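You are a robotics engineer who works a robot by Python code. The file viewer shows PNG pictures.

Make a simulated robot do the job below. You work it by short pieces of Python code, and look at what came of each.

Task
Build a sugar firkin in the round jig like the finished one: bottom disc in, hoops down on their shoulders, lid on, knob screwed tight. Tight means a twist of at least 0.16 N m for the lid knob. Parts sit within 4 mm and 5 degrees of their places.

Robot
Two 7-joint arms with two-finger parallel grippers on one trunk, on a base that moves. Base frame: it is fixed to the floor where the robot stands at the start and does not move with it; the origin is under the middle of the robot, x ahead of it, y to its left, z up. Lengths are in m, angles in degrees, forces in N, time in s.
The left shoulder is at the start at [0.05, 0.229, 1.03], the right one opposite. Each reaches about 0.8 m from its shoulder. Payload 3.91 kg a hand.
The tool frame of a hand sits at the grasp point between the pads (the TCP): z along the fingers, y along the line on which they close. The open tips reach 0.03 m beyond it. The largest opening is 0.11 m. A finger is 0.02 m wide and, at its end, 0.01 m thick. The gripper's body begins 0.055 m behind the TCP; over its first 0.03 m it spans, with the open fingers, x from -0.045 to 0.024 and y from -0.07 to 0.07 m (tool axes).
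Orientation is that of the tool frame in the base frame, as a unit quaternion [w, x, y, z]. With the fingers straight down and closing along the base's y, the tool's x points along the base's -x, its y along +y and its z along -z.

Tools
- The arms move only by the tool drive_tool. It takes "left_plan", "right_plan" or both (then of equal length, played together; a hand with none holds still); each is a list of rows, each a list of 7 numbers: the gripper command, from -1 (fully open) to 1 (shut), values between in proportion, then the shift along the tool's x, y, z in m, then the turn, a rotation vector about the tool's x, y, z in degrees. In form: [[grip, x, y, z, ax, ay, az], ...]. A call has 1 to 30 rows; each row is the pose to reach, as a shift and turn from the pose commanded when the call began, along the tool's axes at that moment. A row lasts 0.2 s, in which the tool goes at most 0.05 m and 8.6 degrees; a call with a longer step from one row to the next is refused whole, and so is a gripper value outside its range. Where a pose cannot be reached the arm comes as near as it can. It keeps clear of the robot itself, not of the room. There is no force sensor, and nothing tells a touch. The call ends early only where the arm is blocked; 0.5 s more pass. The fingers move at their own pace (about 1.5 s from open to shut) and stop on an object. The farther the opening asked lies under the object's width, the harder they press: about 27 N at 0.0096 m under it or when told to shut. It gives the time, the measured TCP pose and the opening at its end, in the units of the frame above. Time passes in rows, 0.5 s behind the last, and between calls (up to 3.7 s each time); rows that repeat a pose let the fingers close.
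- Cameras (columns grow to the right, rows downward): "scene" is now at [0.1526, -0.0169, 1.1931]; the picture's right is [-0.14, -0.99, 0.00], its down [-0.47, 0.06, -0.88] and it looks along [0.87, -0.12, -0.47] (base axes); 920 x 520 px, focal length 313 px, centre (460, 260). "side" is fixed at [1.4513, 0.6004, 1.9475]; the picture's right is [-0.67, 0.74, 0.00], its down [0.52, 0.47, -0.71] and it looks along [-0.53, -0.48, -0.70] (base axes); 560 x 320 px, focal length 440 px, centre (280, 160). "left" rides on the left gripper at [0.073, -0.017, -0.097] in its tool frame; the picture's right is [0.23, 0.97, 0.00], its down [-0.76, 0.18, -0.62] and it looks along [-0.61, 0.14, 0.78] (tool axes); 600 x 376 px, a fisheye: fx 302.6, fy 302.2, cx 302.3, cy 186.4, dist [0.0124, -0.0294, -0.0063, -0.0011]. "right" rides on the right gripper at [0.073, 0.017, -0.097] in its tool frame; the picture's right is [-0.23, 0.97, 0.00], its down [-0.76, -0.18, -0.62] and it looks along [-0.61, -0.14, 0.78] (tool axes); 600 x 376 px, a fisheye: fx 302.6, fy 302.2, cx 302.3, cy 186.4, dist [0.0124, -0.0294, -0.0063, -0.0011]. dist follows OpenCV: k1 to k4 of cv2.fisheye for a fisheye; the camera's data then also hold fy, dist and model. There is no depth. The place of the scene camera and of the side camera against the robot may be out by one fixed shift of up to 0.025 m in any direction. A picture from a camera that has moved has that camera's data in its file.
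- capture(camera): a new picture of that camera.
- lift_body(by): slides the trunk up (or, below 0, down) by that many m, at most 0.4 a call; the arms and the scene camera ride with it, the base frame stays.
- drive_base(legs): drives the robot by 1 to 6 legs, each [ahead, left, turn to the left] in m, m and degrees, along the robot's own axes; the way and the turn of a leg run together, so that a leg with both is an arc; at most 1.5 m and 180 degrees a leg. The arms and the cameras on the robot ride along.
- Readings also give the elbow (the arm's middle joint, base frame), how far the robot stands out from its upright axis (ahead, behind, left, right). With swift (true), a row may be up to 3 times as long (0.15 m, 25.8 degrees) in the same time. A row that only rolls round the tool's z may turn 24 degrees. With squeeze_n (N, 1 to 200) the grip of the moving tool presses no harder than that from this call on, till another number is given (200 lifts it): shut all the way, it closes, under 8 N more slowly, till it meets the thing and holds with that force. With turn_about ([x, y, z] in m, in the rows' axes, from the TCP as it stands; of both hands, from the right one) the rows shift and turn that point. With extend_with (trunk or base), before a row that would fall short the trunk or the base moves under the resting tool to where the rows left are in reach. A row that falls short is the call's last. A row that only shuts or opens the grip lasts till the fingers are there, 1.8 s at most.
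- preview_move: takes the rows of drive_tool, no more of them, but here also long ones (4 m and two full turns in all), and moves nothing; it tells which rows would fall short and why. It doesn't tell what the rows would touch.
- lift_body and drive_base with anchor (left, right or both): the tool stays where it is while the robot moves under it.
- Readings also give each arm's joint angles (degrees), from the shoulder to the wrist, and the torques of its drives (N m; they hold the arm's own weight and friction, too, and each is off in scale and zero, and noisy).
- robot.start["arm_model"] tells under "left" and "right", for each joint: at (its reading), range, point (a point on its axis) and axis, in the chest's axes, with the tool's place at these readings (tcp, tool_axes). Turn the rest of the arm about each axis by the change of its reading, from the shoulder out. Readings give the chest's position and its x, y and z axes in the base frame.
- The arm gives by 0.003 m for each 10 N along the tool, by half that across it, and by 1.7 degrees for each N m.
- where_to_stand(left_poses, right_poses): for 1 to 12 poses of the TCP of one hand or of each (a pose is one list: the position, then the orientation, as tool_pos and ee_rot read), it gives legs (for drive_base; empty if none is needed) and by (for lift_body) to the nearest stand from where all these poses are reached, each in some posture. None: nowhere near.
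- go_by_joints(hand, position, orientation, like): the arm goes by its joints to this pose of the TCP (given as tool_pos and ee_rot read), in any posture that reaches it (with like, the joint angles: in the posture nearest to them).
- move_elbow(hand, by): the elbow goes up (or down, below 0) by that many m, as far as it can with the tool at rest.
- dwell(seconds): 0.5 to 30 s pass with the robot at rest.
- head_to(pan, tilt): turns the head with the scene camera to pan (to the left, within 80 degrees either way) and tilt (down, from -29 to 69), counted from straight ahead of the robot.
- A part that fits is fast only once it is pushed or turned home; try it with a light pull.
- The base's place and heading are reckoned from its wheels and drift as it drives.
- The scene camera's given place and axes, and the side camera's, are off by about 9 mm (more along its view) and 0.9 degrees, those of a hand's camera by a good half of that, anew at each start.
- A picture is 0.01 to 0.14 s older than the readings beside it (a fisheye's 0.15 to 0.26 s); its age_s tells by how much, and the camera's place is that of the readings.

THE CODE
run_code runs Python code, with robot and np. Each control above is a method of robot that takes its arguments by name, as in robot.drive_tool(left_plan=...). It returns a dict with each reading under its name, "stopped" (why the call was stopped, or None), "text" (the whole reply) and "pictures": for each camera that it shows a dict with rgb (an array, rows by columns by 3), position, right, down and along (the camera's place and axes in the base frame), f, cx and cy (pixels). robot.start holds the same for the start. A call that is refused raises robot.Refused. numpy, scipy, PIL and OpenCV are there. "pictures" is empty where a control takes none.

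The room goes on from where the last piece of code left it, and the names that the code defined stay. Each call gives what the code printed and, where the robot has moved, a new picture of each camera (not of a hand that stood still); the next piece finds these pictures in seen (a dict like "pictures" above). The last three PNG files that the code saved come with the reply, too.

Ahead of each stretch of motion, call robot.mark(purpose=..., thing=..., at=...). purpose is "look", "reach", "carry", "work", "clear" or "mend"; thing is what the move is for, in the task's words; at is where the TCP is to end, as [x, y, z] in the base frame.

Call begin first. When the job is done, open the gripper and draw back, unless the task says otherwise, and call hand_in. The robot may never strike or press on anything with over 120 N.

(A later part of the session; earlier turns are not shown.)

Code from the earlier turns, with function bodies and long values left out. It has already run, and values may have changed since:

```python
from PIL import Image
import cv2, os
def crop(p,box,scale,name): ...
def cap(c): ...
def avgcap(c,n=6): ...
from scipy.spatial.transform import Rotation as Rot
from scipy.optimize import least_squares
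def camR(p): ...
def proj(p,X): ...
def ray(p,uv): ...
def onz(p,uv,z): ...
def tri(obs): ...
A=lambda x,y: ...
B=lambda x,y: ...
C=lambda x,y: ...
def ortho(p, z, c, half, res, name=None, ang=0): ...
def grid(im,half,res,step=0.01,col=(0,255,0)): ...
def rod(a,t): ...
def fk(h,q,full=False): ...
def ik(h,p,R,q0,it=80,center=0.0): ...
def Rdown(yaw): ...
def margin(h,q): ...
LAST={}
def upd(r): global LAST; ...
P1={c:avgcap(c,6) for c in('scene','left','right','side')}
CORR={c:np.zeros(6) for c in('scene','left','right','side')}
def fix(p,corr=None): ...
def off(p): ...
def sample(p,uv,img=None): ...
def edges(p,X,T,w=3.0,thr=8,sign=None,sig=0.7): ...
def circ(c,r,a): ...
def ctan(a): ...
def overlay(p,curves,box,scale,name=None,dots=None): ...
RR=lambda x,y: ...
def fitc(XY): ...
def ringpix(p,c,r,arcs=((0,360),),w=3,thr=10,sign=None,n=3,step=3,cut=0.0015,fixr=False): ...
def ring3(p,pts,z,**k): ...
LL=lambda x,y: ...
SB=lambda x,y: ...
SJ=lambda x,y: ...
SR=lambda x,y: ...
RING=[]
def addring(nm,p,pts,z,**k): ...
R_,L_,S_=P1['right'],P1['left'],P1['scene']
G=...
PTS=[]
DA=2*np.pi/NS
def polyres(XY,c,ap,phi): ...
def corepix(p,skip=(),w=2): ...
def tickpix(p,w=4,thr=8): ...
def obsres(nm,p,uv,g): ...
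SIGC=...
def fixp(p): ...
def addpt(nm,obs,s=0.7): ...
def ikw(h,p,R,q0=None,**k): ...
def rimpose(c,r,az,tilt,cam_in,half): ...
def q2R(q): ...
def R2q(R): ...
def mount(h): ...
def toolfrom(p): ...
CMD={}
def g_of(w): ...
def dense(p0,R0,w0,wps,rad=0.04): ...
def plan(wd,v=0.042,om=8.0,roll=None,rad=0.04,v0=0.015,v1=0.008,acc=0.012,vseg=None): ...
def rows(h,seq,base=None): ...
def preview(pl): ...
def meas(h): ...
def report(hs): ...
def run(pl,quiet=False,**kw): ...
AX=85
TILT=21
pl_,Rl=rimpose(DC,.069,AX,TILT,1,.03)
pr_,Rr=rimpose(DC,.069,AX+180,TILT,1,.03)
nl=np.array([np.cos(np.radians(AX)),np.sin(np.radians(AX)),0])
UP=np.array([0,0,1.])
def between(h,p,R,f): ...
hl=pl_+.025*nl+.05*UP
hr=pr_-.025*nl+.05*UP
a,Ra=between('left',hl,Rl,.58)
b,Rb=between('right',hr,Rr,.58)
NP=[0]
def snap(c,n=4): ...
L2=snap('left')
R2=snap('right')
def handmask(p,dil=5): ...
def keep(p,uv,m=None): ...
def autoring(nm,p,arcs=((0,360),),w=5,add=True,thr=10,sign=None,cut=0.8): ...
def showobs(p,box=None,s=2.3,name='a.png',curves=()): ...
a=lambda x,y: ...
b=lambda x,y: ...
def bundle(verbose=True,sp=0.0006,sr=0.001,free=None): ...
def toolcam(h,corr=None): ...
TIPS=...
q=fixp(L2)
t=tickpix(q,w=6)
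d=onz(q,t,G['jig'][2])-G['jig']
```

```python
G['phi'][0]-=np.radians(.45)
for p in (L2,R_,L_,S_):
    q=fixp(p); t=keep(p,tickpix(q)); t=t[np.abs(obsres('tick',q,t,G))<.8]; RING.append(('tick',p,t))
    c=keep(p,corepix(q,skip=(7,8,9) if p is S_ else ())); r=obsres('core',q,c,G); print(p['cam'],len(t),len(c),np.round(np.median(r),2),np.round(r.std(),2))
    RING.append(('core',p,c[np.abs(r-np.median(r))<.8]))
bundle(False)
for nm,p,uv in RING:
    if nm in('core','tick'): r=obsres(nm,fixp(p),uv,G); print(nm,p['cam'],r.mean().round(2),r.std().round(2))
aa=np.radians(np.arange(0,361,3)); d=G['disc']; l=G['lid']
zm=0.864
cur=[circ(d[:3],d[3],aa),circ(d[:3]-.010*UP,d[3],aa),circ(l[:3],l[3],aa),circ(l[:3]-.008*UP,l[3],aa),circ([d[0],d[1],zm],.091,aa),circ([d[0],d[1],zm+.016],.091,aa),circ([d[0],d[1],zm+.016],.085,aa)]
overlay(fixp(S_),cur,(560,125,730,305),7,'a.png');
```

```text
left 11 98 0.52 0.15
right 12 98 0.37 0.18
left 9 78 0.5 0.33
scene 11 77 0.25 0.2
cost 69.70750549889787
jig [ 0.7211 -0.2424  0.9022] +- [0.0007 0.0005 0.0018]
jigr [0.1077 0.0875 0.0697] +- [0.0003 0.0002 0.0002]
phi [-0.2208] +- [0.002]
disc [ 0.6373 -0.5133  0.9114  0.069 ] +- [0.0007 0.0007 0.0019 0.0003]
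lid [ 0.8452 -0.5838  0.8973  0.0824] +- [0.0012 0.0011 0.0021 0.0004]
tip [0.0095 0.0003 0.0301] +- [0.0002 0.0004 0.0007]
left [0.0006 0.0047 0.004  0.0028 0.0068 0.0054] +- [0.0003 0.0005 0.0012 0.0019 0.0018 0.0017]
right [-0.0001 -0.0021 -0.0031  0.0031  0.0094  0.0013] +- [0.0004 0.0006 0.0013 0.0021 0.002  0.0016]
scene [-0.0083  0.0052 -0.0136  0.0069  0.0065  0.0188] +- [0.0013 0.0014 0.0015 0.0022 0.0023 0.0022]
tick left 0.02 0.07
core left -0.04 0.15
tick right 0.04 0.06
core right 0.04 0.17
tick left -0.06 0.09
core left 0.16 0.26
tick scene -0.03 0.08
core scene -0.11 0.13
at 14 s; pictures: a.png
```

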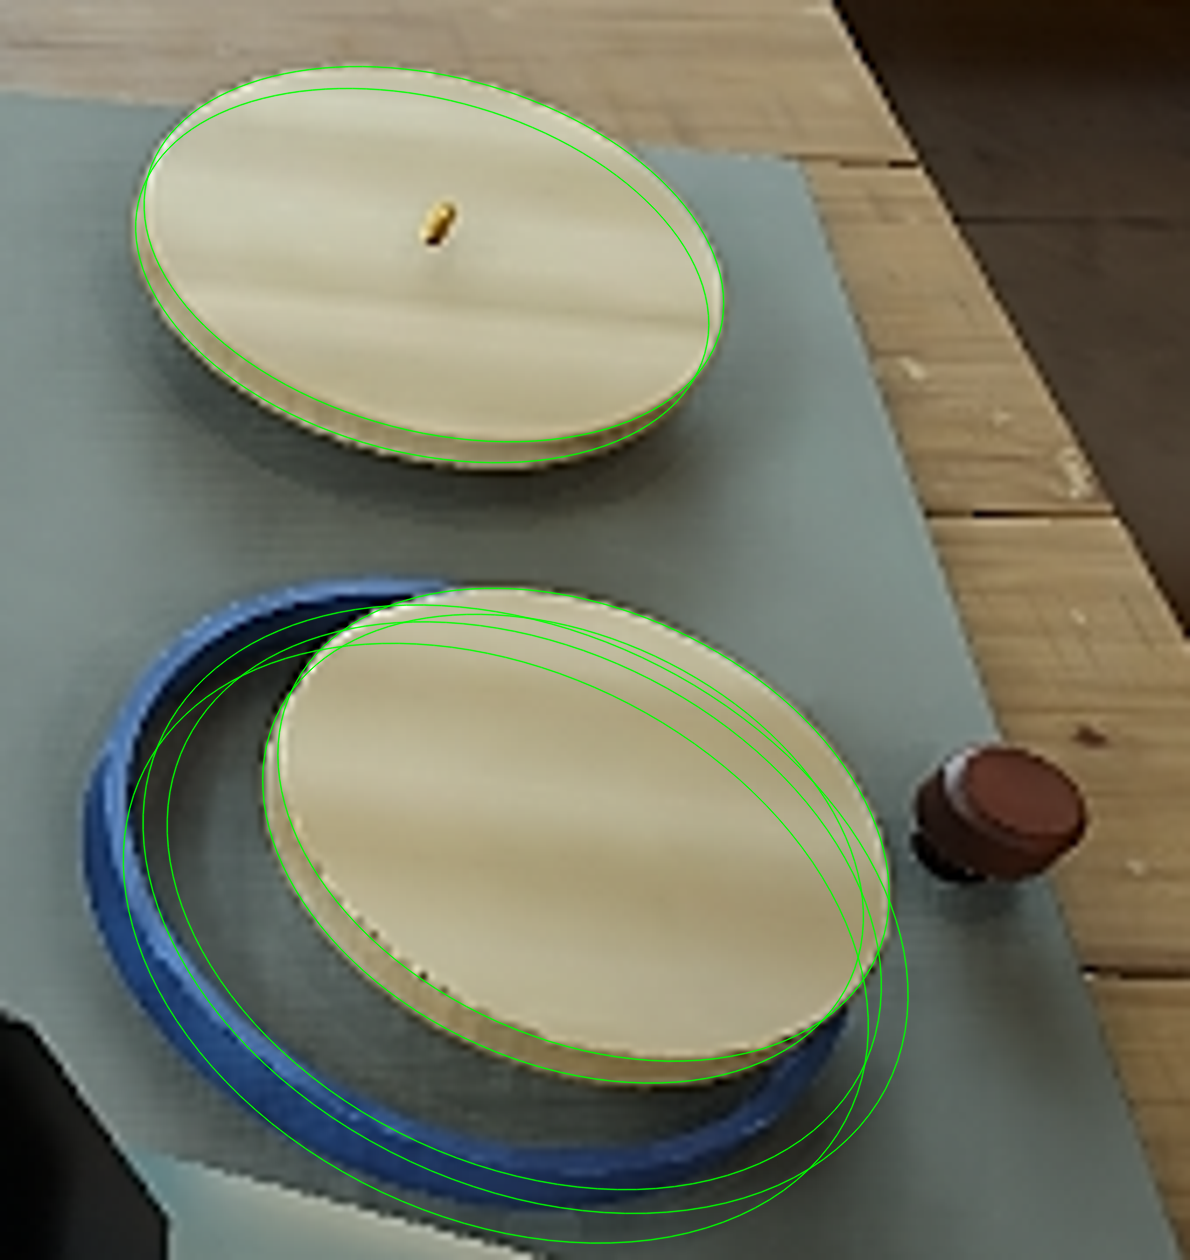

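```python
HALF=.03
DC=G['disc'][:3]-.005*UP
pl_,Rl=rimpose(DC,.069,AX,TILT,1,HALF); pr_,Rr=rimpose(DC,.069,AX+180,TILT,1,HALF)
pl=plan({'left':[(pl_+.012*nl+.04*UP,Rl,.06),(pl_+.008*nl+.001*UP,Rl,.06)],'right':[(pr_-.012*nl+.04*UP,Rr,.06),(pr_-.008*nl+.001*UP,Rr,.06)]},v=.035,rad=.03)
robot.mark(purpose='reach',thing='bottom disc',at=[float(x) for x in pr_])
run(pl)
L3=snap('left'); R3=snap('right'); S3=snap('scene')
```

```text
left t 16.0 pos [ 0.6448 -0.4217  0.9314] err mm [-0.3  1.8 -0.5] rot [ 0.27 -0.09  0.15] w 0.0599 q [  96  -16 -119   72  -72   42   -3]
right t 16.0 pos [ 0.6285 -0.6044  0.9303] err mm [-0.9 -1.2 -1.6] rot [ 0.13  0.02 -0.02] w 0.0594 q [ 101   74 -124   93  -65   64  -87]
snap left 3 cam-tool vs cmd mm [-0.6  1.8 -1.6] deg [0.24 0.07 0.15] spread [0. 0. 0.]
snap right 4 cam-tool vs cmd mm [-1.3 -1.  -1. ] deg [0.16 0.28 0.12] spread [0. 0. 0.]
at 16 s; pictures: scene, right, left, side
```

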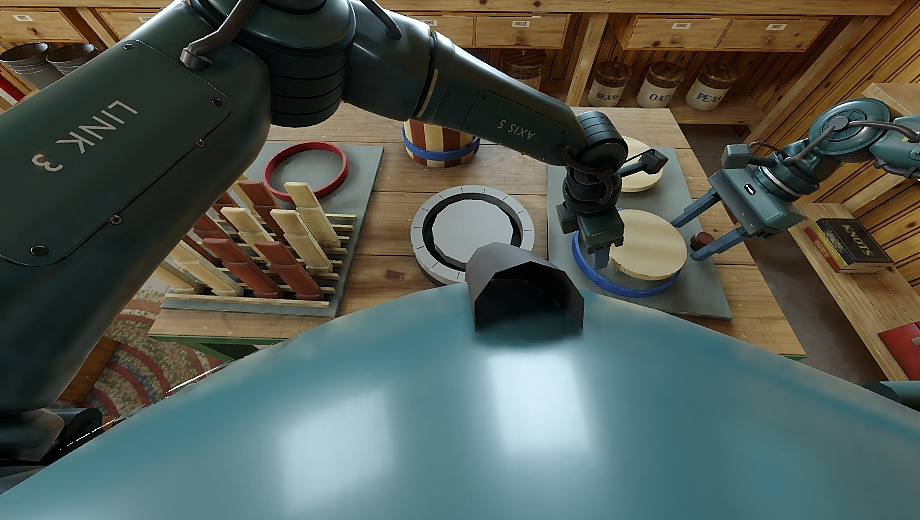

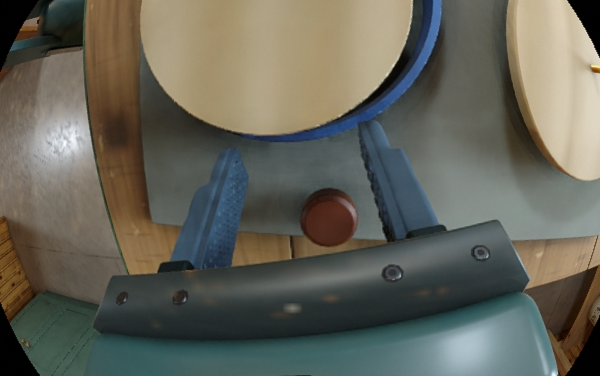

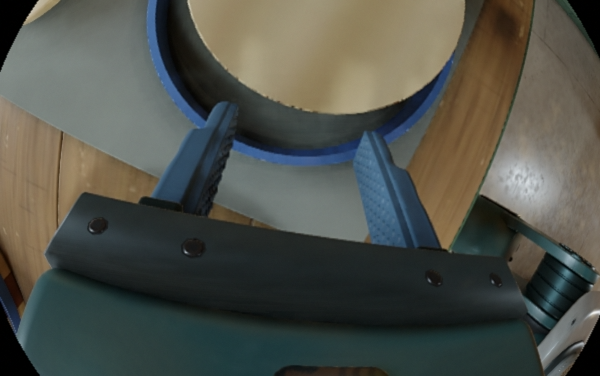

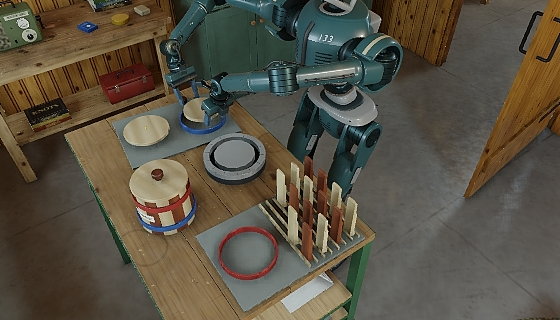

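```python
autoring('disc',L3,w=7,sign=1,arcs=((0,180),)); autoring('disc',R3,w=7,sign=1,arcs=((180,360),))
G['blue']=np.array([0.641,-0.503,0.880,0.0915])
def blueimg(p):
    q=dict(p); r=p['rgb'].astype(float); v=np.clip(128+1.5*(r[...,2]-r[...,0]),0,255); q['rgb']=np.repeat(v[...,None],3,2); return q
uv,c,r,s=ring3(fixp(R2),[a(570,11),a(888,310),a(288,320),a(600,599)],0.880,arcs=((-80,20),(40,200)),w=2); print(c,r,s); RING.append(('blue',R2,uv)); G['blue']=np.r_[c,r]
autoring('blue',L3,w=8,arcs=((20,160),)); autoring('blue',R_,w=2,arcs=((-40,40),)); autoring('blue',S_,w=2,arcs=((0,50),))
bundle(False)
for nm,p,uv in RING[-6:]: r=obsres(nm,fixp(p),uv,G); print(nm,p['cam'],r.mean().round(2),r.std().round(2))
def toolest(p):
    q=fix(p,p.get('dp',np.zeros(6))); return toolfrom(q)
for h,p in(('left',L3),('right',R3)):
    t,R=toolest(p); w=p['read'][h+'_width']/2
    for s in(-1,1):
        X=t+R@[.01,s*w,.03]; print(h,s,'corner r',np.hypot(*(X-G['disc'][:3])[:2]).round(4),'z rel top',(X[2]-G['disc'][2]).round(4))
Image.fromarray(np.vstack([showobs(L3,(120,0,500,190),3.3),showobs(R3,(110,0,490,190),3.3)])).save('a.png')
crop(S3,(560,170,760,310),6,'b.png')
```

```text
disc left 3 52 [ 0.6375 -0.5124  0.9114] 0.068 sd px 0.27
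disc right 4 54 [ 0.6371 -0.515   0.9114] 0.0683 sd px 0.24
[ 0.6461 -0.5027  0.88  ] 0.0908553199970469 0.0003121355718569416
blue left 3 17 [ 0.6484 -0.5032  0.88  ] 0.0889 sd px 0.36
code10:4: RuntimeWarning: Mean of empty slice.
  c=XY.mean(0); s=least_squares(f,[c[0],c[1],np.hypot(*(XY-c).T).mean()],loss='soft_l1',f_scale=0.0005); return s.x,f(s.x)
numpy/_core/_methods.py:136: RuntimeWarning: invalid value encountered in divide
  ret = um.true_divide(
numpy/_core/_methods.py:144: RuntimeWarning: invalid value encountered in scalar divide
  ret = ret.dtype.type(ret / rcount)
Traceback (most recent call last):
  File "code19", line 7, in <module>
    autoring('blue',L3,w=8,arcs=((20,160),)); autoring('blue',R_,w=2,arcs=((-40,40),)); autoring('blue',S_,w=2,arcs=((0,50),))
                                              ~~~~~~~~^^^^^^^^^^^^^^^^^^^^^^^^^^^^^^^^
  File "code15", line 22, in autoring
    X=onz(q,uv,c[2]); x,res=fitc(X[:,:2]); c[:2]=x[:2]; r=x[2]
                            ~~~~^^^^^^^^^
  File "code10", line 4, in fitc
    c=XY.mean(0); s=least_squares(f,[c[0],c[1],np.hypot(*(XY-c).T).mean()],loss='soft_l1',f_scale=0.0005); return s.x,f(s.x)
                    ~~~~~~~~~~~~~^^^^^^^^^^^^^^^^^^^^^^^^^^^^^^^^^^^^^^^^^^^^^^^^^^^^^^^^^^^^^^^^^^^^^^^^
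ValueError: Initial guess is outside of provided bounds
at 16 s; pictures: none, as the robot has not moved
```

```python
RING[:]=[o for o in RING if o[0]!='blue']
bundle(False)
for nm,p,uv in RING[-3:]: r=obsres(nm,fixp(p),uv,G); print(nm,p['cam'],r.mean().round(2),r.std().round(2),p['dp']*1e3)
def toolest(p):
    q=fix(p,p.get('dp',np.zeros(6))); return toolfrom(q)
for h,p in(('left',L3),('right',R3)):
    t,R=toolest(p); w=p['read'][h+'_width']/2; print(h,'true-cmd',(t-CMD[h][0])*1e3)
    for s in(-1,1):
        X=t+R@[.01,s*w,.03]; print(h,s,'corner r',np.hypot(*(X-G['disc'][:3])[:2]).round(4),'z rel top',(X[2]-G['disc'][2]).round(4))
Image.fromarray(np.vstack([showobs(L3,(120,0,500,190),3.3),showobs(R3,(110,0,490,190),3.3)])).save('a.png')
crop(S3,(560,170,760,310),6,'b.png')
```

```text
cost 79.92305206387107
jig [ 0.7212 -0.242   0.901 ] +- [0.0006 0.0004 0.0015]
jigr [0.108  0.0877 0.0699] +- [0.0002 0.0002 0.0001]
phi [-0.2213] +- [0.0019]
disc [ 0.6372 -0.5139  0.9095  0.0693] +- [0.0004 0.0004 0.0013 0.0002]
lid [ 0.8456 -0.5846  0.8954  0.0827] +- [0.0009 0.0008 0.0016 0.0003]
tip [0.0096 0.0003 0.0302] +- [0.0002 0.0003 0.0006]
left [0.0005 0.0047 0.0039 0.003  0.0074 0.0061] +- [0.0003 0.0005 0.0012 0.0018 0.0017 0.0016]
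right [-0.     -0.0021 -0.0031  0.0036  0.0088  0.0015] +- [0.0003 0.0005 0.0012 0.0019 0.0017 0.0016]
scene [-0.0083  0.006  -0.0139  0.0069  0.0057  0.0198] +- [0.0013 0.0013 0.0014 0.0022 0.0022 0.002 ]
core scene -0.12 0.14 [-0.0416  0.0316 -0.0301  0.0394  0.0332  0.0932]
disc left -0.01 0.27 [ 0.0191 -0.0189 -0.4706  0.1397  0.0781  0.0229]
disc right -0.0 0.24 [ 0.0681 -0.2543 -0.2015  0.1186  0.1695  0.0802]
left true-cmd [-0.576   1.5982 -1.1889]
left -1 corner r 0.0781 z rel top -0.0034
left 1 corner r 0.0784 z rel top -0.0033
right true-cmd [-1.0761 -0.716  -0.8774]
right -1 corner r 0.0769 z rel top -0.0027
right 1 corner r 0.0759 z rel top -0.003
at 16 s; pictures: a.png, b.png
```

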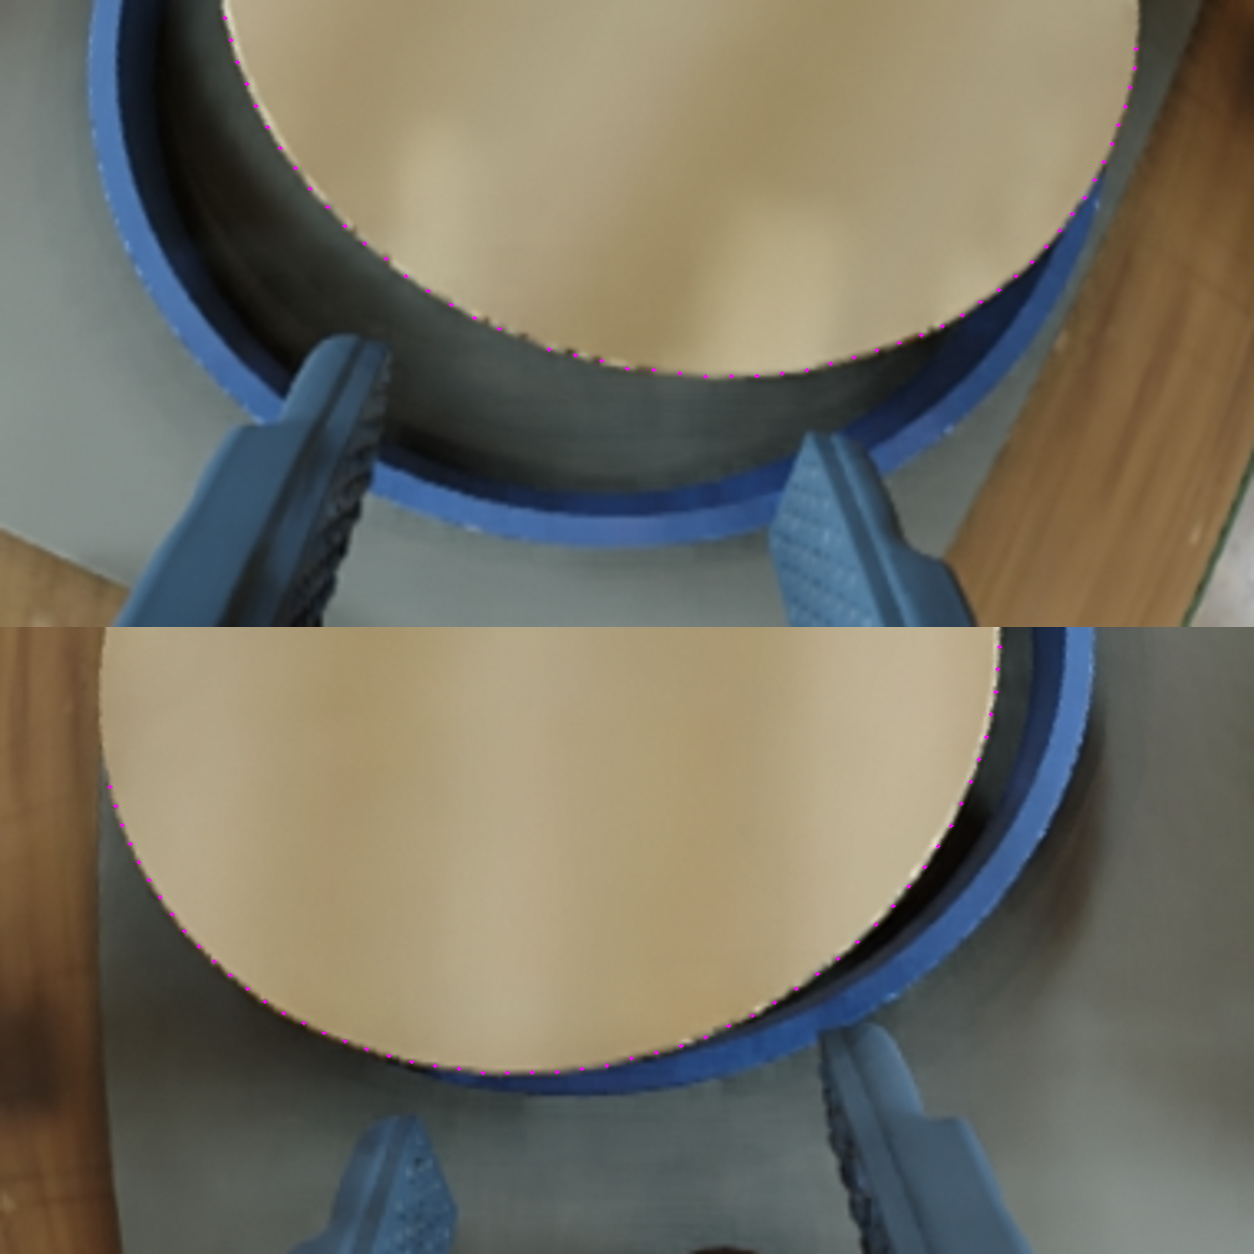

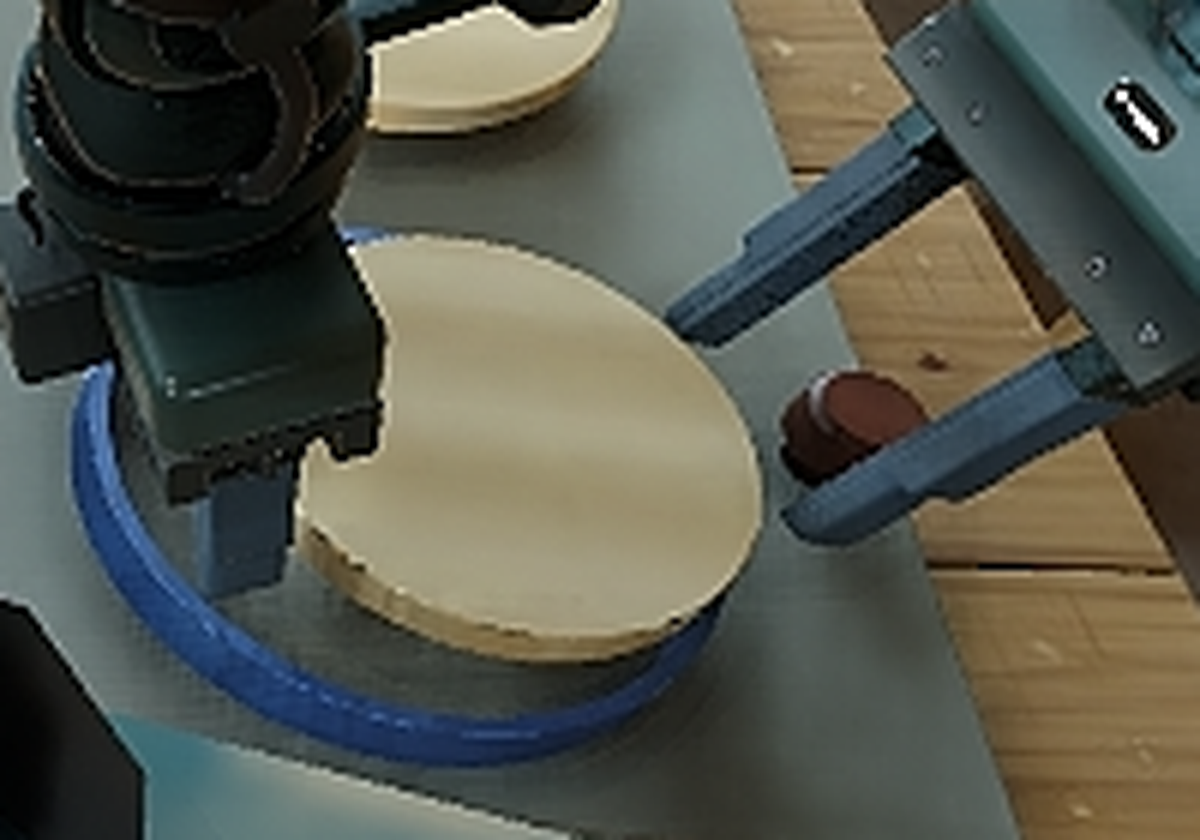

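```python
def sh(h,d,w=None,R=None): return (CMD[h][0]+np.array(d,float),R,w)
yr=CMD['right'][1][:,1]
pl=plan({'left':[sh('left',-.006*nl-.0018*UP),sh('left',-.0128*nl-.0018*UP)],'right':[sh('right',.0045*nl-.0022*UP+.001*yr),sh('right',.0109*nl-.0022*UP+.001*yr)]},v=.005,v0=.005,v1=.003,rad=0)
robot.mark(purpose='reach',thing='bottom disc',at=[float(x) for x in pl['right'][-1][0]])
run(pl)
L4=snap('left'); R4=snap('right')
def discin(p,h,arcs,nm='disc'):
    uv,c,r=autoring(nm,p,w=7,sign=1,arcs=arcs,add=False); q=fixp(p); r0=G[nm][3]
    s=least_squares(lambda x:(np.hypot(*(onz(q,uv,x[2])-x)[:,:2].T)-r0)*2000,c,loss='soft_l1'); c=s.x
    t,R=toolfrom(p); w=p['read'][h+'_width']/2
    print(h,'centre',c,'corners r,z',[(np.hypot(*(X-c)[:2]).round(4),(X[2]-c[2]).round(4)) for X in(t+R@[.01,-w,.03],t+R@[.01,w,.03])],'in tool',R.T@(c-t))
    return c
discin(L4,'left',((0,180),)); discin(R4,'right',((180,360),));
```

```text
left t 16.9 pos [ 0.645  -0.4337  0.9285] err mm [ 1.   2.5 -1.6] rot [ 0.62 -0.1   0.15] w 0.0603 q [  94  -17 -116   69  -74   46   -4]
right t 16.9 pos [ 0.6308 -0.5959  0.9308] err mm [-0.6 -3.5  1.1] rot [-0.19  0.19  0.  ] w 0.0601 q [ 101   74 -124   95  -66   64  -84]
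snap left 6 cam-tool vs cmd mm [ 0.7  3.7 -2.3] deg [ 0.68 -0.04  0.1 ] spread [0. 0. 0.]
snap right 7 cam-tool vs cmd mm [-0.2 -2.6 -0.8] deg [-0.29  0.2   0.03] spread [0. 0. 0.]
disc left 6 48 [ 0.6381 -0.5144  0.9095] 0.0692 sd px 0.25
left centre [ 0.638  -0.5145  0.9093] corners r,z [(np.float64(0.0692), np.float64(-0.0062)), (np.float64(0.0695), np.float64(-0.0062))] in tool [ 0.0707 -0.0004  0.0459]
disc right 7 46 [ 0.638  -0.5126  0.9095] 0.07 sd px 0.29
right centre [ 0.6381 -0.5131  0.9109] corners r,z [(np.float64(0.0691), np.float64(-0.0064)), (np.float64(0.0692), np.float64(-0.0066))] in tool [ 0.0706 -0.0001  0.0459]
at 17 s; pictures: scene, right, left, side
```

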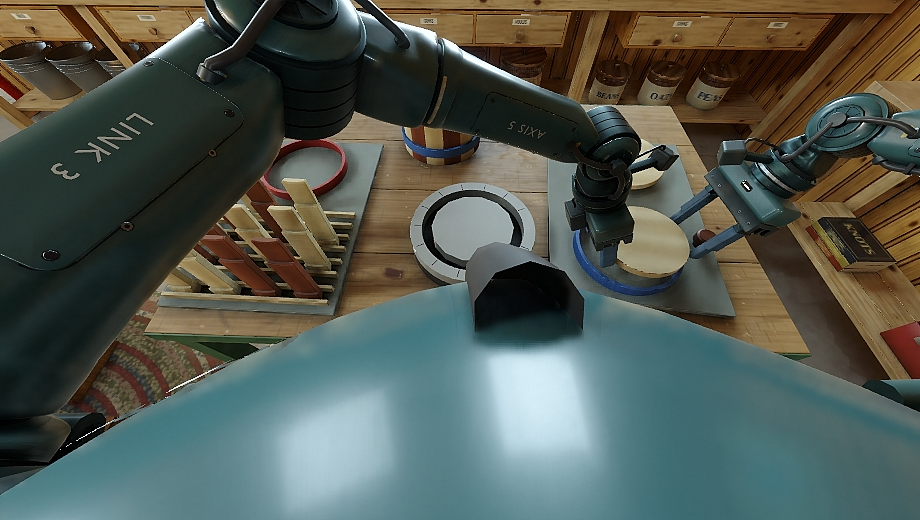

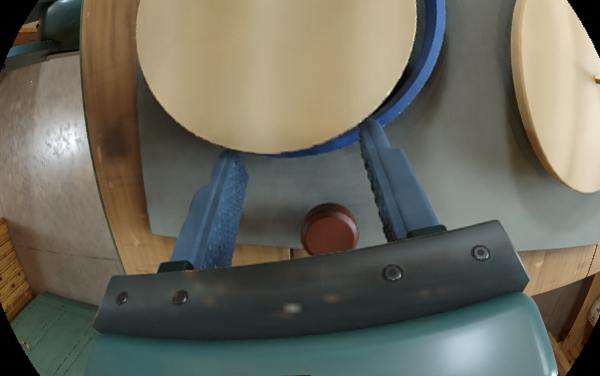

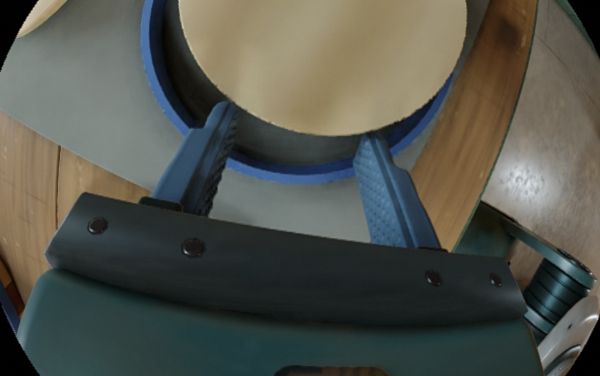

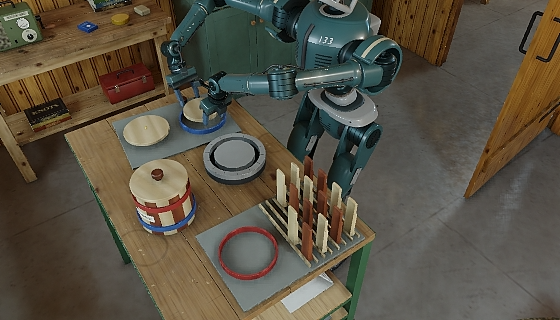

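```python
print(LAST['chest position'],LAST['trunk travel left (down, up)'])
DC=np.array([0.638,-0.5138,0.9097]); HOLD={h:(CMD[h][0].copy(),CMD[h][1].copy()) for h in CMD}
def held(h,d,dt=0,sq=0.001):
    p,R=HOLD[h]; n=nl if h=='left' else -nl
    R2=R@Rot.from_euler('y',dt,degrees=True).as_matrix(); c=np.array([.01,0,.03])
    return (p+R@c-R2@c+np.array(d)-sq*n,R2,None)
print(np.degrees(np.arccos(-held('left',[0,0,0],-5)[1][2,2])),np.degrees(np.arccos(-held('right',[0,0,0],-5)[1][2,2])))
DD=G['jig']+[0,0,.010]-DC
wd={h:[held(h,[0,0,.003]),held(h,[0,0,.03],-1),held(h,DD*[1,1,0]+[0,0,.03],-5),held(h,DD+[0,0,.008],-5)] for h in('left','right')}
pl=plan(wd,v=.022,v0=.003,v1=.005,acc=.005,rad=[0,.03,.03])
r=preview(pl)
if 'every row' in r['text']:
    robot.mark(purpose='carry',thing='bottom disc',at=[float(x) for x in pl['right'][-1][0]])
    run(pl); L5=snap('left'); R5=snap('right'); S5=snap('scene')
```

```text
[0.2844, -0.1504, 1.2136] [-0.439, 0.064]
15.999999999999947 15.999999999999924
18 rows: every row is in reach
left t 20.9 pos [ 0.7286 -0.1621  0.939 ] err mm [ 1.7  5.6 -2. ] rot [ 1.03 -0.07  0.17] w 0.0603 q [ 103   26 -124  103  -79   46  -17]
right t 20.9 pos [ 0.7147 -0.3206  0.9391] err mm [-0.1 -3.1 -1.5] rot [-0.45  0.34 -0.19] w 0.06 q [  99   33 -120  100  -76   52  -36]
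snap left 8 cam-tool vs cmd mm [ 0.7  6.  -1.9] deg [ 0.93 -0.17  0.19] spread [0. 0. 0.]
snap right 9 cam-tool vs cmd mm [-0.4 -3.  -0.2] deg [-0.52  0.43 -0.1 ] spread [0. 0. 0.]
at 21 s; pictures: scene, right, left, side
```

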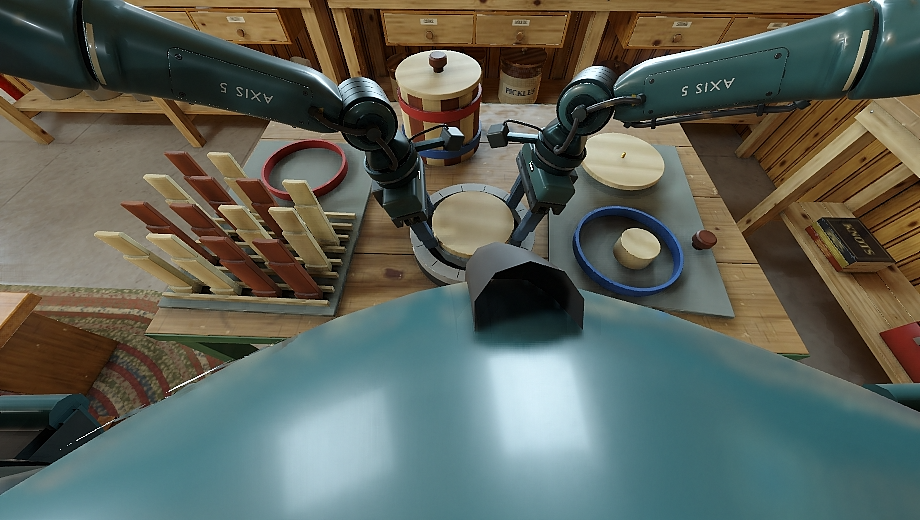

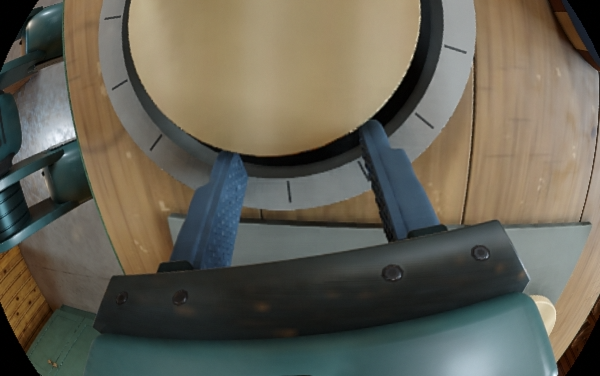

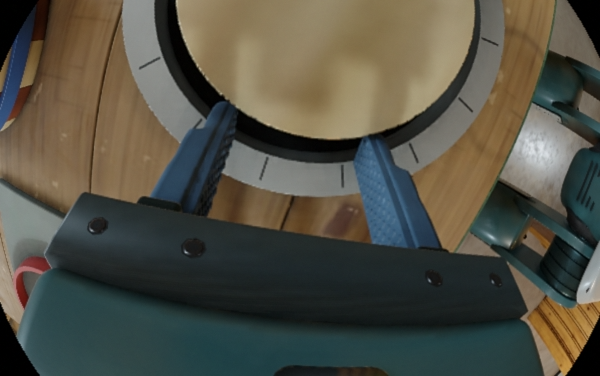

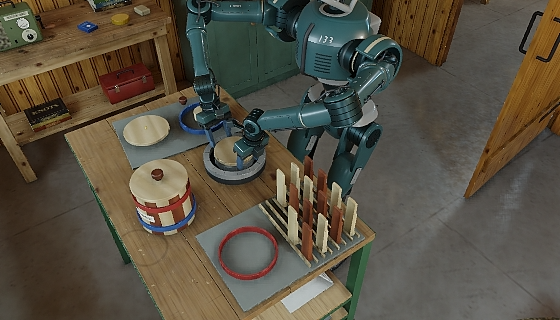

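```python
def addjig(p,arcsI=((0,360),),arcsO=((0,360),),w=4):
    if arcsI: autoring('jigI',p,arcs=arcsI,w=w,sign=-1)
    if arcsO: autoring('jigO',p,arcs=arcsO,w=w)
    q=fixp(p); t=keep(p,tickpix(q,w=6)); r=obsres('tick',q,t,G); print('ticks',r.round(1)); RING.append(('tick',p,t[np.abs(r)<4]))
G['disc5']=np.array([0.7215,-0.241,0.918,G['disc'][3]])
addjig(L5,((0,180),),((0,180),)); addjig(R5,((190,360),),((190,360),))
autoring('disc5',L5,w=4,sign=1,arcs=((0,180),)); autoring('disc5',R5,w=4,sign=1,arcs=((180,360),))
bundle(False)
for nm,p,uv in RING[-8:]: r=obsres(nm,fixp(p),uv,G); print(nm,p['cam'],len(r),r.mean().round(2),r.std().round(2),p['dp']*1e3)
print('disc - jig',G['disc5'][:3]-G['jig'])
Image.fromarray(np.vstack([showobs(L5,(110,0,520,210),3),showobs(R5,(90,0,500,220),3)])).save('a.png')
```

```text
jigI left 8 42 [ 0.7214 -0.2399  0.901 ] 0.0868 sd px 0.1
jigO left 8 41 [ 0.7215 -0.2397  0.901 ] 0.1061 sd px 0.2
ticks [ 3.5  0.4 -1.4 -2.7 -3.3 -3.3]
jigI right 9 35 [ 0.7212 -0.2415  0.901 ] 0.0887 sd px 0.17
jigO right 9 34 [ 0.7213 -0.2417  0.901 ] 0.1083 sd px 0.29
ticks [-0.1 -0.2 -0.2  0.2  0.7  0.9]
disc5 left 8 47 [ 0.7207 -0.2405  0.918 ] 0.0699 sd px 0.2
disc5 right 9 47 [ 0.7209 -0.2406  0.918 ] 0.071 sd px 0.28
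cost 128.67958577177382
jig [ 0.7213 -0.2417  0.9011] +- [0.0003 0.0003 0.0012]
jigr [0.1079 0.0881 0.07  ] +- [0.0002 0.0001 0.0001]
phi [-0.2203] +- [0.0015]
disc [ 0.6373 -0.5137  0.9098  0.0693] +- [0.0003 0.0003 0.0012 0.0002]
lid [ 0.8462 -0.5844  0.8954  0.0829] +- [0.0008 0.0007 0.0015 0.0003]
tip [0.0096 0.0005 0.0303] +- [0.0002 0.0003 0.0006]
disc5 [ 0.7212 -0.2412  0.9219  0.069 ] +- [0.0004 0.0003 0.0013 0.0002]
left [0.0002 0.0046 0.003  0.0016 0.0091 0.0057] +- [0.0003 0.0005 0.0011 0.0015 0.0013 0.0014]
right [-0.0003 -0.0022 -0.0035  0.003   0.0103  0.0018] +- [0.0003 0.0005 0.0011 0.0016 0.0014 0.0013]
scene [-0.0083  0.006  -0.0147  0.0069  0.0049  0.0191] +- [0.0012 0.0013 0.0014 0.0021 0.0021 0.0019]
jigI left 42 0.07 0.11 [ 0.0363 -0.23   -1.88   -0.0084  0.7503  0.0549]
jigO left 41 -0.14 0.26 [ 0.0363 -0.23   -1.88   -0.0084  0.7503  0.0549]
tick left 6 -0.01 0.14 [ 0.0363 -0.23   -1.88   -0.0084  0.7503  0.0549]
jigI right 35 0.17 0.28 [-0.1973 -0.2956  0.5392  0.1348  0.1833  0.4028]
jigO right 34 -0.07 0.29 [-0.1973 -0.2956  0.5392  0.1348  0.1833  0.4028]
tick right 6 0.04 0.18 [-0.1973 -0.2956  0.5392  0.1348  0.1833  0.4028]
disc5 left 47 0.06 0.24 [ 0.0363 -0.23   -1.88   -0.0084  0.7503  0.0549]
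disc5 right 47 -0.06 0.32 [-0.1973 -0.2956  0.5392  0.1348  0.1833  0.4028]
disc - jig [-0.0001  0.0005  0.0207]
at 21 s; pictures: a.png
```

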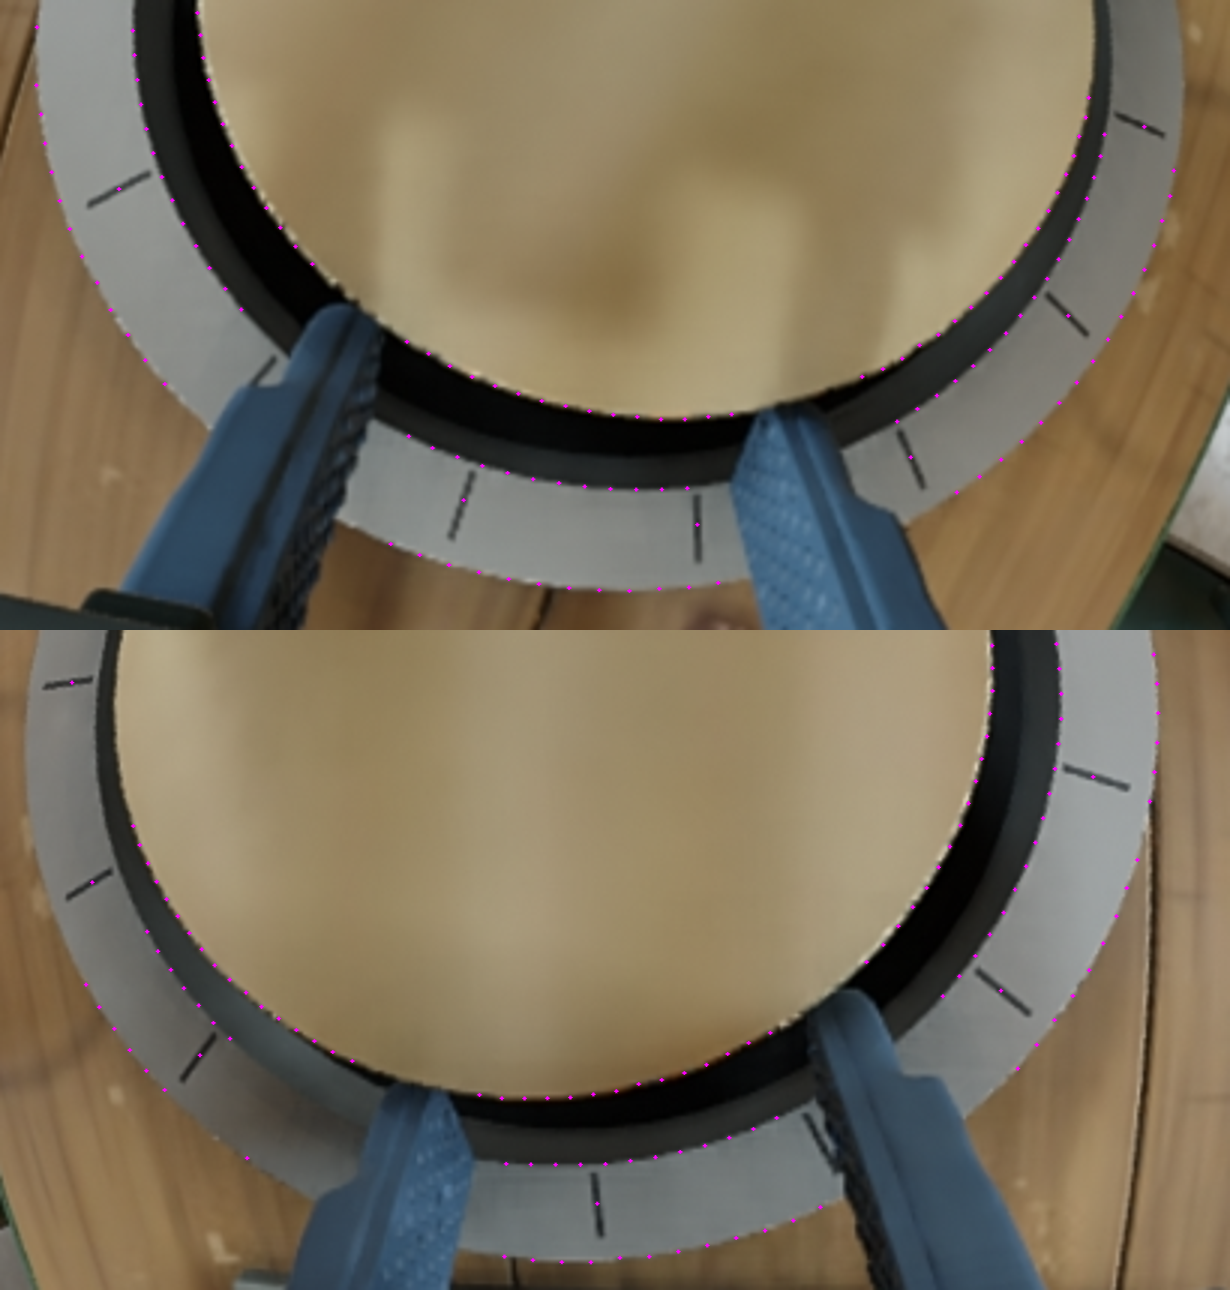

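```python
dz=np.array([0,-.0003,-.0105])
pl=plan({h:[sh(h,dz)] for h in('left','right')},v=.004,v0=.004,v1=.002)
pl2={h:[(pl[h][-1][0]+s*nl*d+UP*u,pl[h][-1][1],.06) for d,u in((0,0),(.002,0),(.005,0),(.009,.001),(.014,.004))] for h,s in(('left',1),('right',-1))}
robot.mark(purpose='carry',thing='bottom disc',at=[float(x) for x in pl['right'][-1][0]])
run({h:pl[h]+pl2[h] for h in pl})
L6=snap('left'); R6=snap('right')
G['disc6']=np.array([0.7212,-0.2415,0.912,G['disc'][3]])
addjig(L6,((0,180),),((0,180),)); addjig(R6,((190,360),),((190,360),))
autoring('disc6',L6,w=5,sign=1,arcs=((0,180),)); autoring('disc6',R6,w=5,sign=1,arcs=((180,360),))
bundle(False)
for nm,p,uv in RING[-8:]: r=obsres(nm,fixp(p),uv,G); print(nm,p['cam'],len(r),r.mean().round(2),r.std().round(2),p['dp']*1e3)
print('disc - jig',G['disc6'][:3]-G['jig'])
Image.fromarray(np.vstack([showobs(L6,(110,0,520,210),3),showobs(R6,(90,0,500,220),3)])).save('a.png')
```

```text
left t 23.0 pos [ 0.7263 -0.1537  0.9378] err mm [-1.9  0.3  3.3] rot [-0.12 -0.13  0.52] w 0.0598 q [ 103   29 -124  104  -79   45  -18]
right t 23.0 pos [ 0.7141 -0.3281  0.9369] err mm [0.5 3.7 2.8] rot [ 0.52 -0.05 -0.08] w 0.0593 q [  99   35 -119  100  -76   51  -38]
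snap left 11 cam-tool vs cmd mm [-0.7  1.3  2.2] deg [-0.07 -0.03  0.47] spread [0. 0. 0.]
snap right 12 cam-tool vs cmd mm [0.6 1.9 2.6] deg [ 0.44 -0.03  0.07] spread [0. 0. 0.]
jigI left 11 44 [ 0.7203 -0.2394  0.9011] 0.089 sd px 0.12
jigO left 11 42 [ 0.7205 -0.239   0.9011] 0.1088 sd px 0.22
ticks [ 3.8  2.1 -1.3 -2.7 -3.6]
jigI right 12 11 [ 0.7215 -0.2379  0.9011] 0.0913 sd px 0.42
jigO right 12 31 [ 0.7213 -0.2466  0.9011] 0.1084 sd px 0.23
ticks [0.8]
disc6 left 11 53 [ 0.7204 -0.2394  0.912 ] 0.0701 sd px 0.21
disc6 right 12 50 [ 0.7214 -0.2458  0.912 ] 0.0698 sd px 0.23
cost 596.0146578737433
jig [ 0.7211 -0.2417  0.9009] +- [0.0003 0.0003 0.0012]
jigr [0.1079 0.0879 0.0699] +- [0.0002 0.0001 0.0001]
phi [-0.2213] +- [0.0014]
disc [ 0.6372 -0.5136  0.9089  0.0693] +- [0.0003 0.0003 0.0012 0.0002]
lid [ 0.8457 -0.5841  0.8947  0.0827] +- [0.0008 0.0006 0.0015 0.0003]
tip [0.0096 0.0004 0.0307] +- [0.0002 0.0003 0.0007]
disc5 [ 0.721  -0.2412  0.9215  0.069 ] +- [0.0003 0.0003 0.0013 0.0002]
disc6 [ 0.7208 -0.2423  0.9091  0.0703] +- [0.0003 0.0003 0.0014 0.0003]
left [0.0001 0.0042 0.0039 0.0021 0.0095 0.0063] +- [0.0002 0.0005 0.0011 0.0014 0.0012 0.0013]
right [-0.0002 -0.002  -0.0023  0.0069  0.0093  0.0016] +- [0.0003 0.0005 0.0011 0.0016 0.0013 0.0013]
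scene [-0.0079  0.0059 -0.014   0.0063  0.0044  0.0202] +- [0.0012 0.0013 0.0014 0.0021 0.002  0.0018]
jigI left 44 0.11 0.14 [-0.2135 -2.9043  0.0234  0.7418  0.3699 -0.6054]
jigO left 42 -0.14 0.31 [-0.2135 -2.9043  0.0234  0.7418  0.3699 -0.6054]
tick left 5 -0.07 0.24 [-0.2135 -2.9043  0.0234  0.7418  0.3699 -0.6054]
jigI right 11 -5.08 3.96 [-1.0454 -1.5821  1.1802 11.6907 -0.9489 -0.8269]
jigO right 31 0.59 0.89 [-1.0454 -1.5821  1.1802 11.6907 -0.9489 -0.8269]
tick right 1 -0.11 0.0 [-1.0454 -1.5821  1.1802 11.6907 -0.9489 -0.8269]
disc6 left 53 0.05 0.24 [-0.2135 -2.9043  0.0234  0.7418  0.3699 -0.6054]
disc6 right 50 -0.05 0.26 [-1.0454 -1.5821  1.1802 11.6907 -0.9489 -0.8269]
disc - jig [-0.0003 -0.0006  0.0083]
at 23 s; pictures: scene, right, left, side, a.png
```

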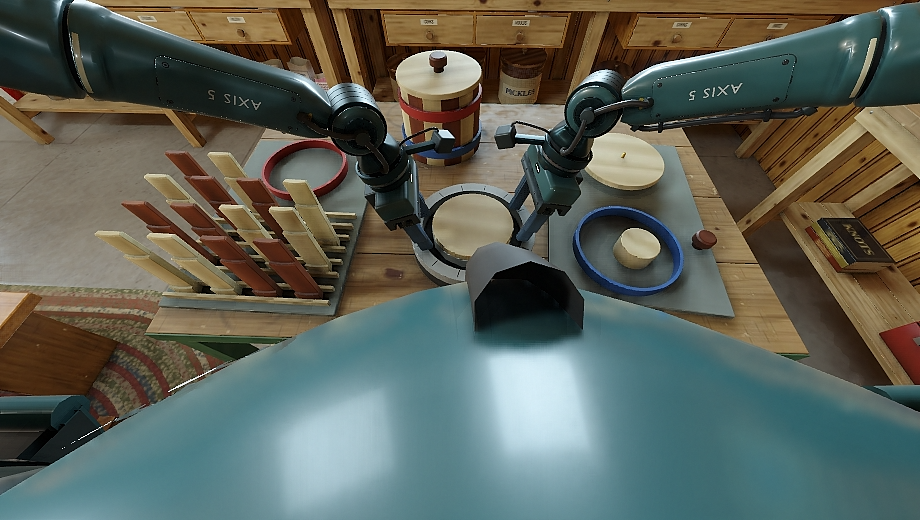

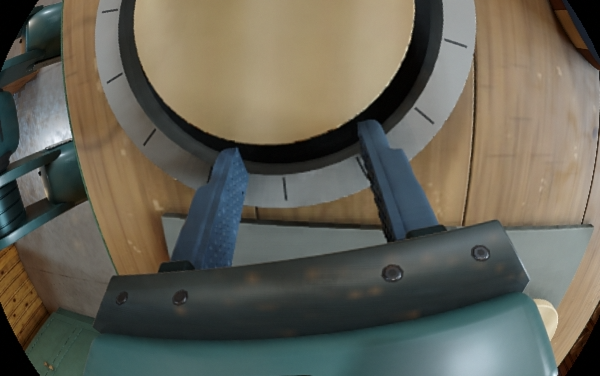

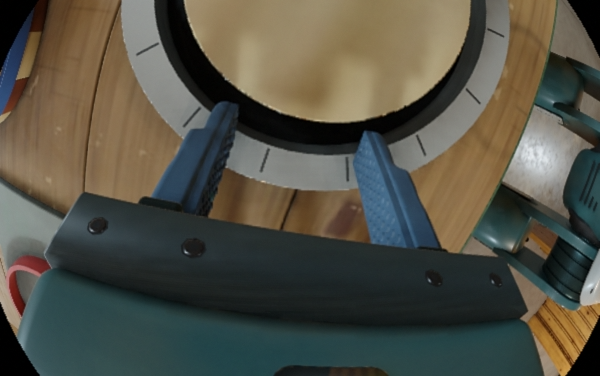

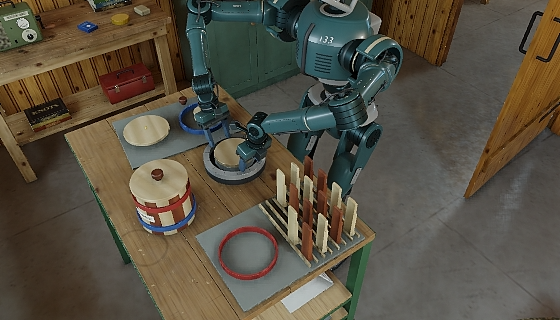

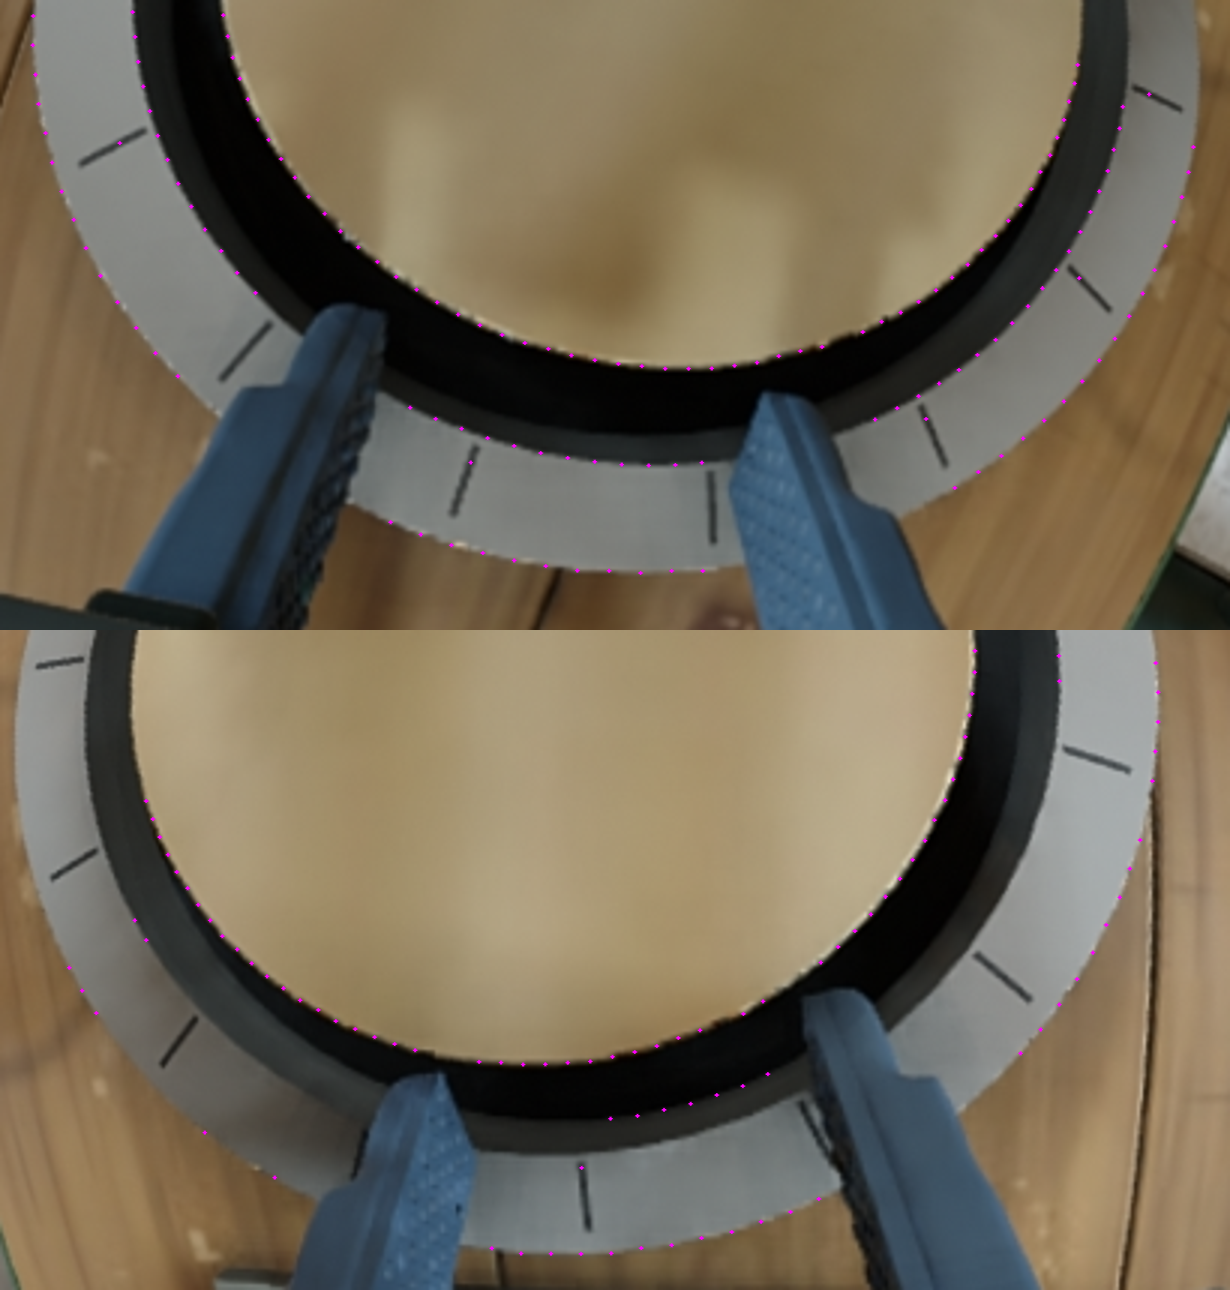

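```python
RING[:]=[o for o in RING if o[1] is not L6 and o[1] is not R6]
print(L6['age_s'],R6['age_s'],LAST['chest position'])
L7=snap('left'); R7=snap('right'); print(L7['age_s'],np.abs(L7['rgb'].astype(int)-L6['rgb']).mean(),np.abs(R7['rgb'].astype(int)-R6['rgb']).mean())
bundle(False)
G['disc6']=np.array([0.7212,-0.2415,0.911,G['disc'][3]])
autoring('jigO',L7,arcs=((0,180),),w=8,add=False); autoring('jigO',R7,arcs=((190,360),),w=10,add=False)
autoring('disc6',L7,w=8,sign=1,arcs=((0,180),),add=False); autoring('disc6',R7,w=10,sign=1,arcs=((180,360),),add=False);
```

```text
0.216 0.218 [0.2848, -0.15, 1.215]
snap left 13 cam-tool vs cmd mm [-0.7  1.3  2.2] deg [-0.07 -0.03  0.47] spread [0. 0. 0.]
snap right 14 cam-tool vs cmd mm [0.6 1.9 2.6] deg [ 0.44 -0.03  0.07] spread [0. 0. 0.]
0.216 2.988320035460993 2.559076536643026
cost 128.67957497890305
jig [ 0.7213 -0.2417  0.9011] +- [0.0003 0.0003 0.0012]
jigr [0.1079 0.0881 0.07  ] +- [0.0002 0.0001 0.0001]
phi [-0.2203] +- [0.0015]
disc [ 0.6373 -0.5137  0.9098  0.0693] +- [0.0003 0.0003 0.0012 0.0002]
lid [ 0.8462 -0.5844  0.8954  0.0829] +- [0.0008 0.0007 0.0015 0.0003]
tip [0.0096 0.0005 0.0303] +- [0.0002 0.0003 0.0006]
disc5 [ 0.7212 -0.2412  0.9219  0.069 ] +- [0.0004 0.0003 0.0013 0.0002]
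left [0.0002 0.0046 0.003  0.0016 0.0091 0.0057] +- [0.0003 0.0005 0.0011 0.0015 0.0013 0.0014]
right [-0.0003 -0.0022 -0.0035  0.003   0.0103  0.0018] +- [0.0003 0.0005 0.0011 0.0016 0.0014 0.0013]
scene [-0.0083  0.006  -0.0147  0.0069  0.0049  0.0191] +- [0.0012 0.0013 0.0014 0.0021 0.0021 0.0019]
jigO left 13 42 [ 0.7205 -0.239   0.9011] 0.1088 sd px 0.22
jigO right 14 30 [ 0.7213 -0.2466  0.9011] 0.1084 sd px 0.22
disc6 left 13 53 [ 0.7203 -0.2398  0.911 ] 0.0706 sd px 0.21
disc6 right 14 50 [ 0.7213 -0.2455  0.911 ] 0.0703 sd px 0.23
at 23 s; pictures: none, as the robot has not moved
```

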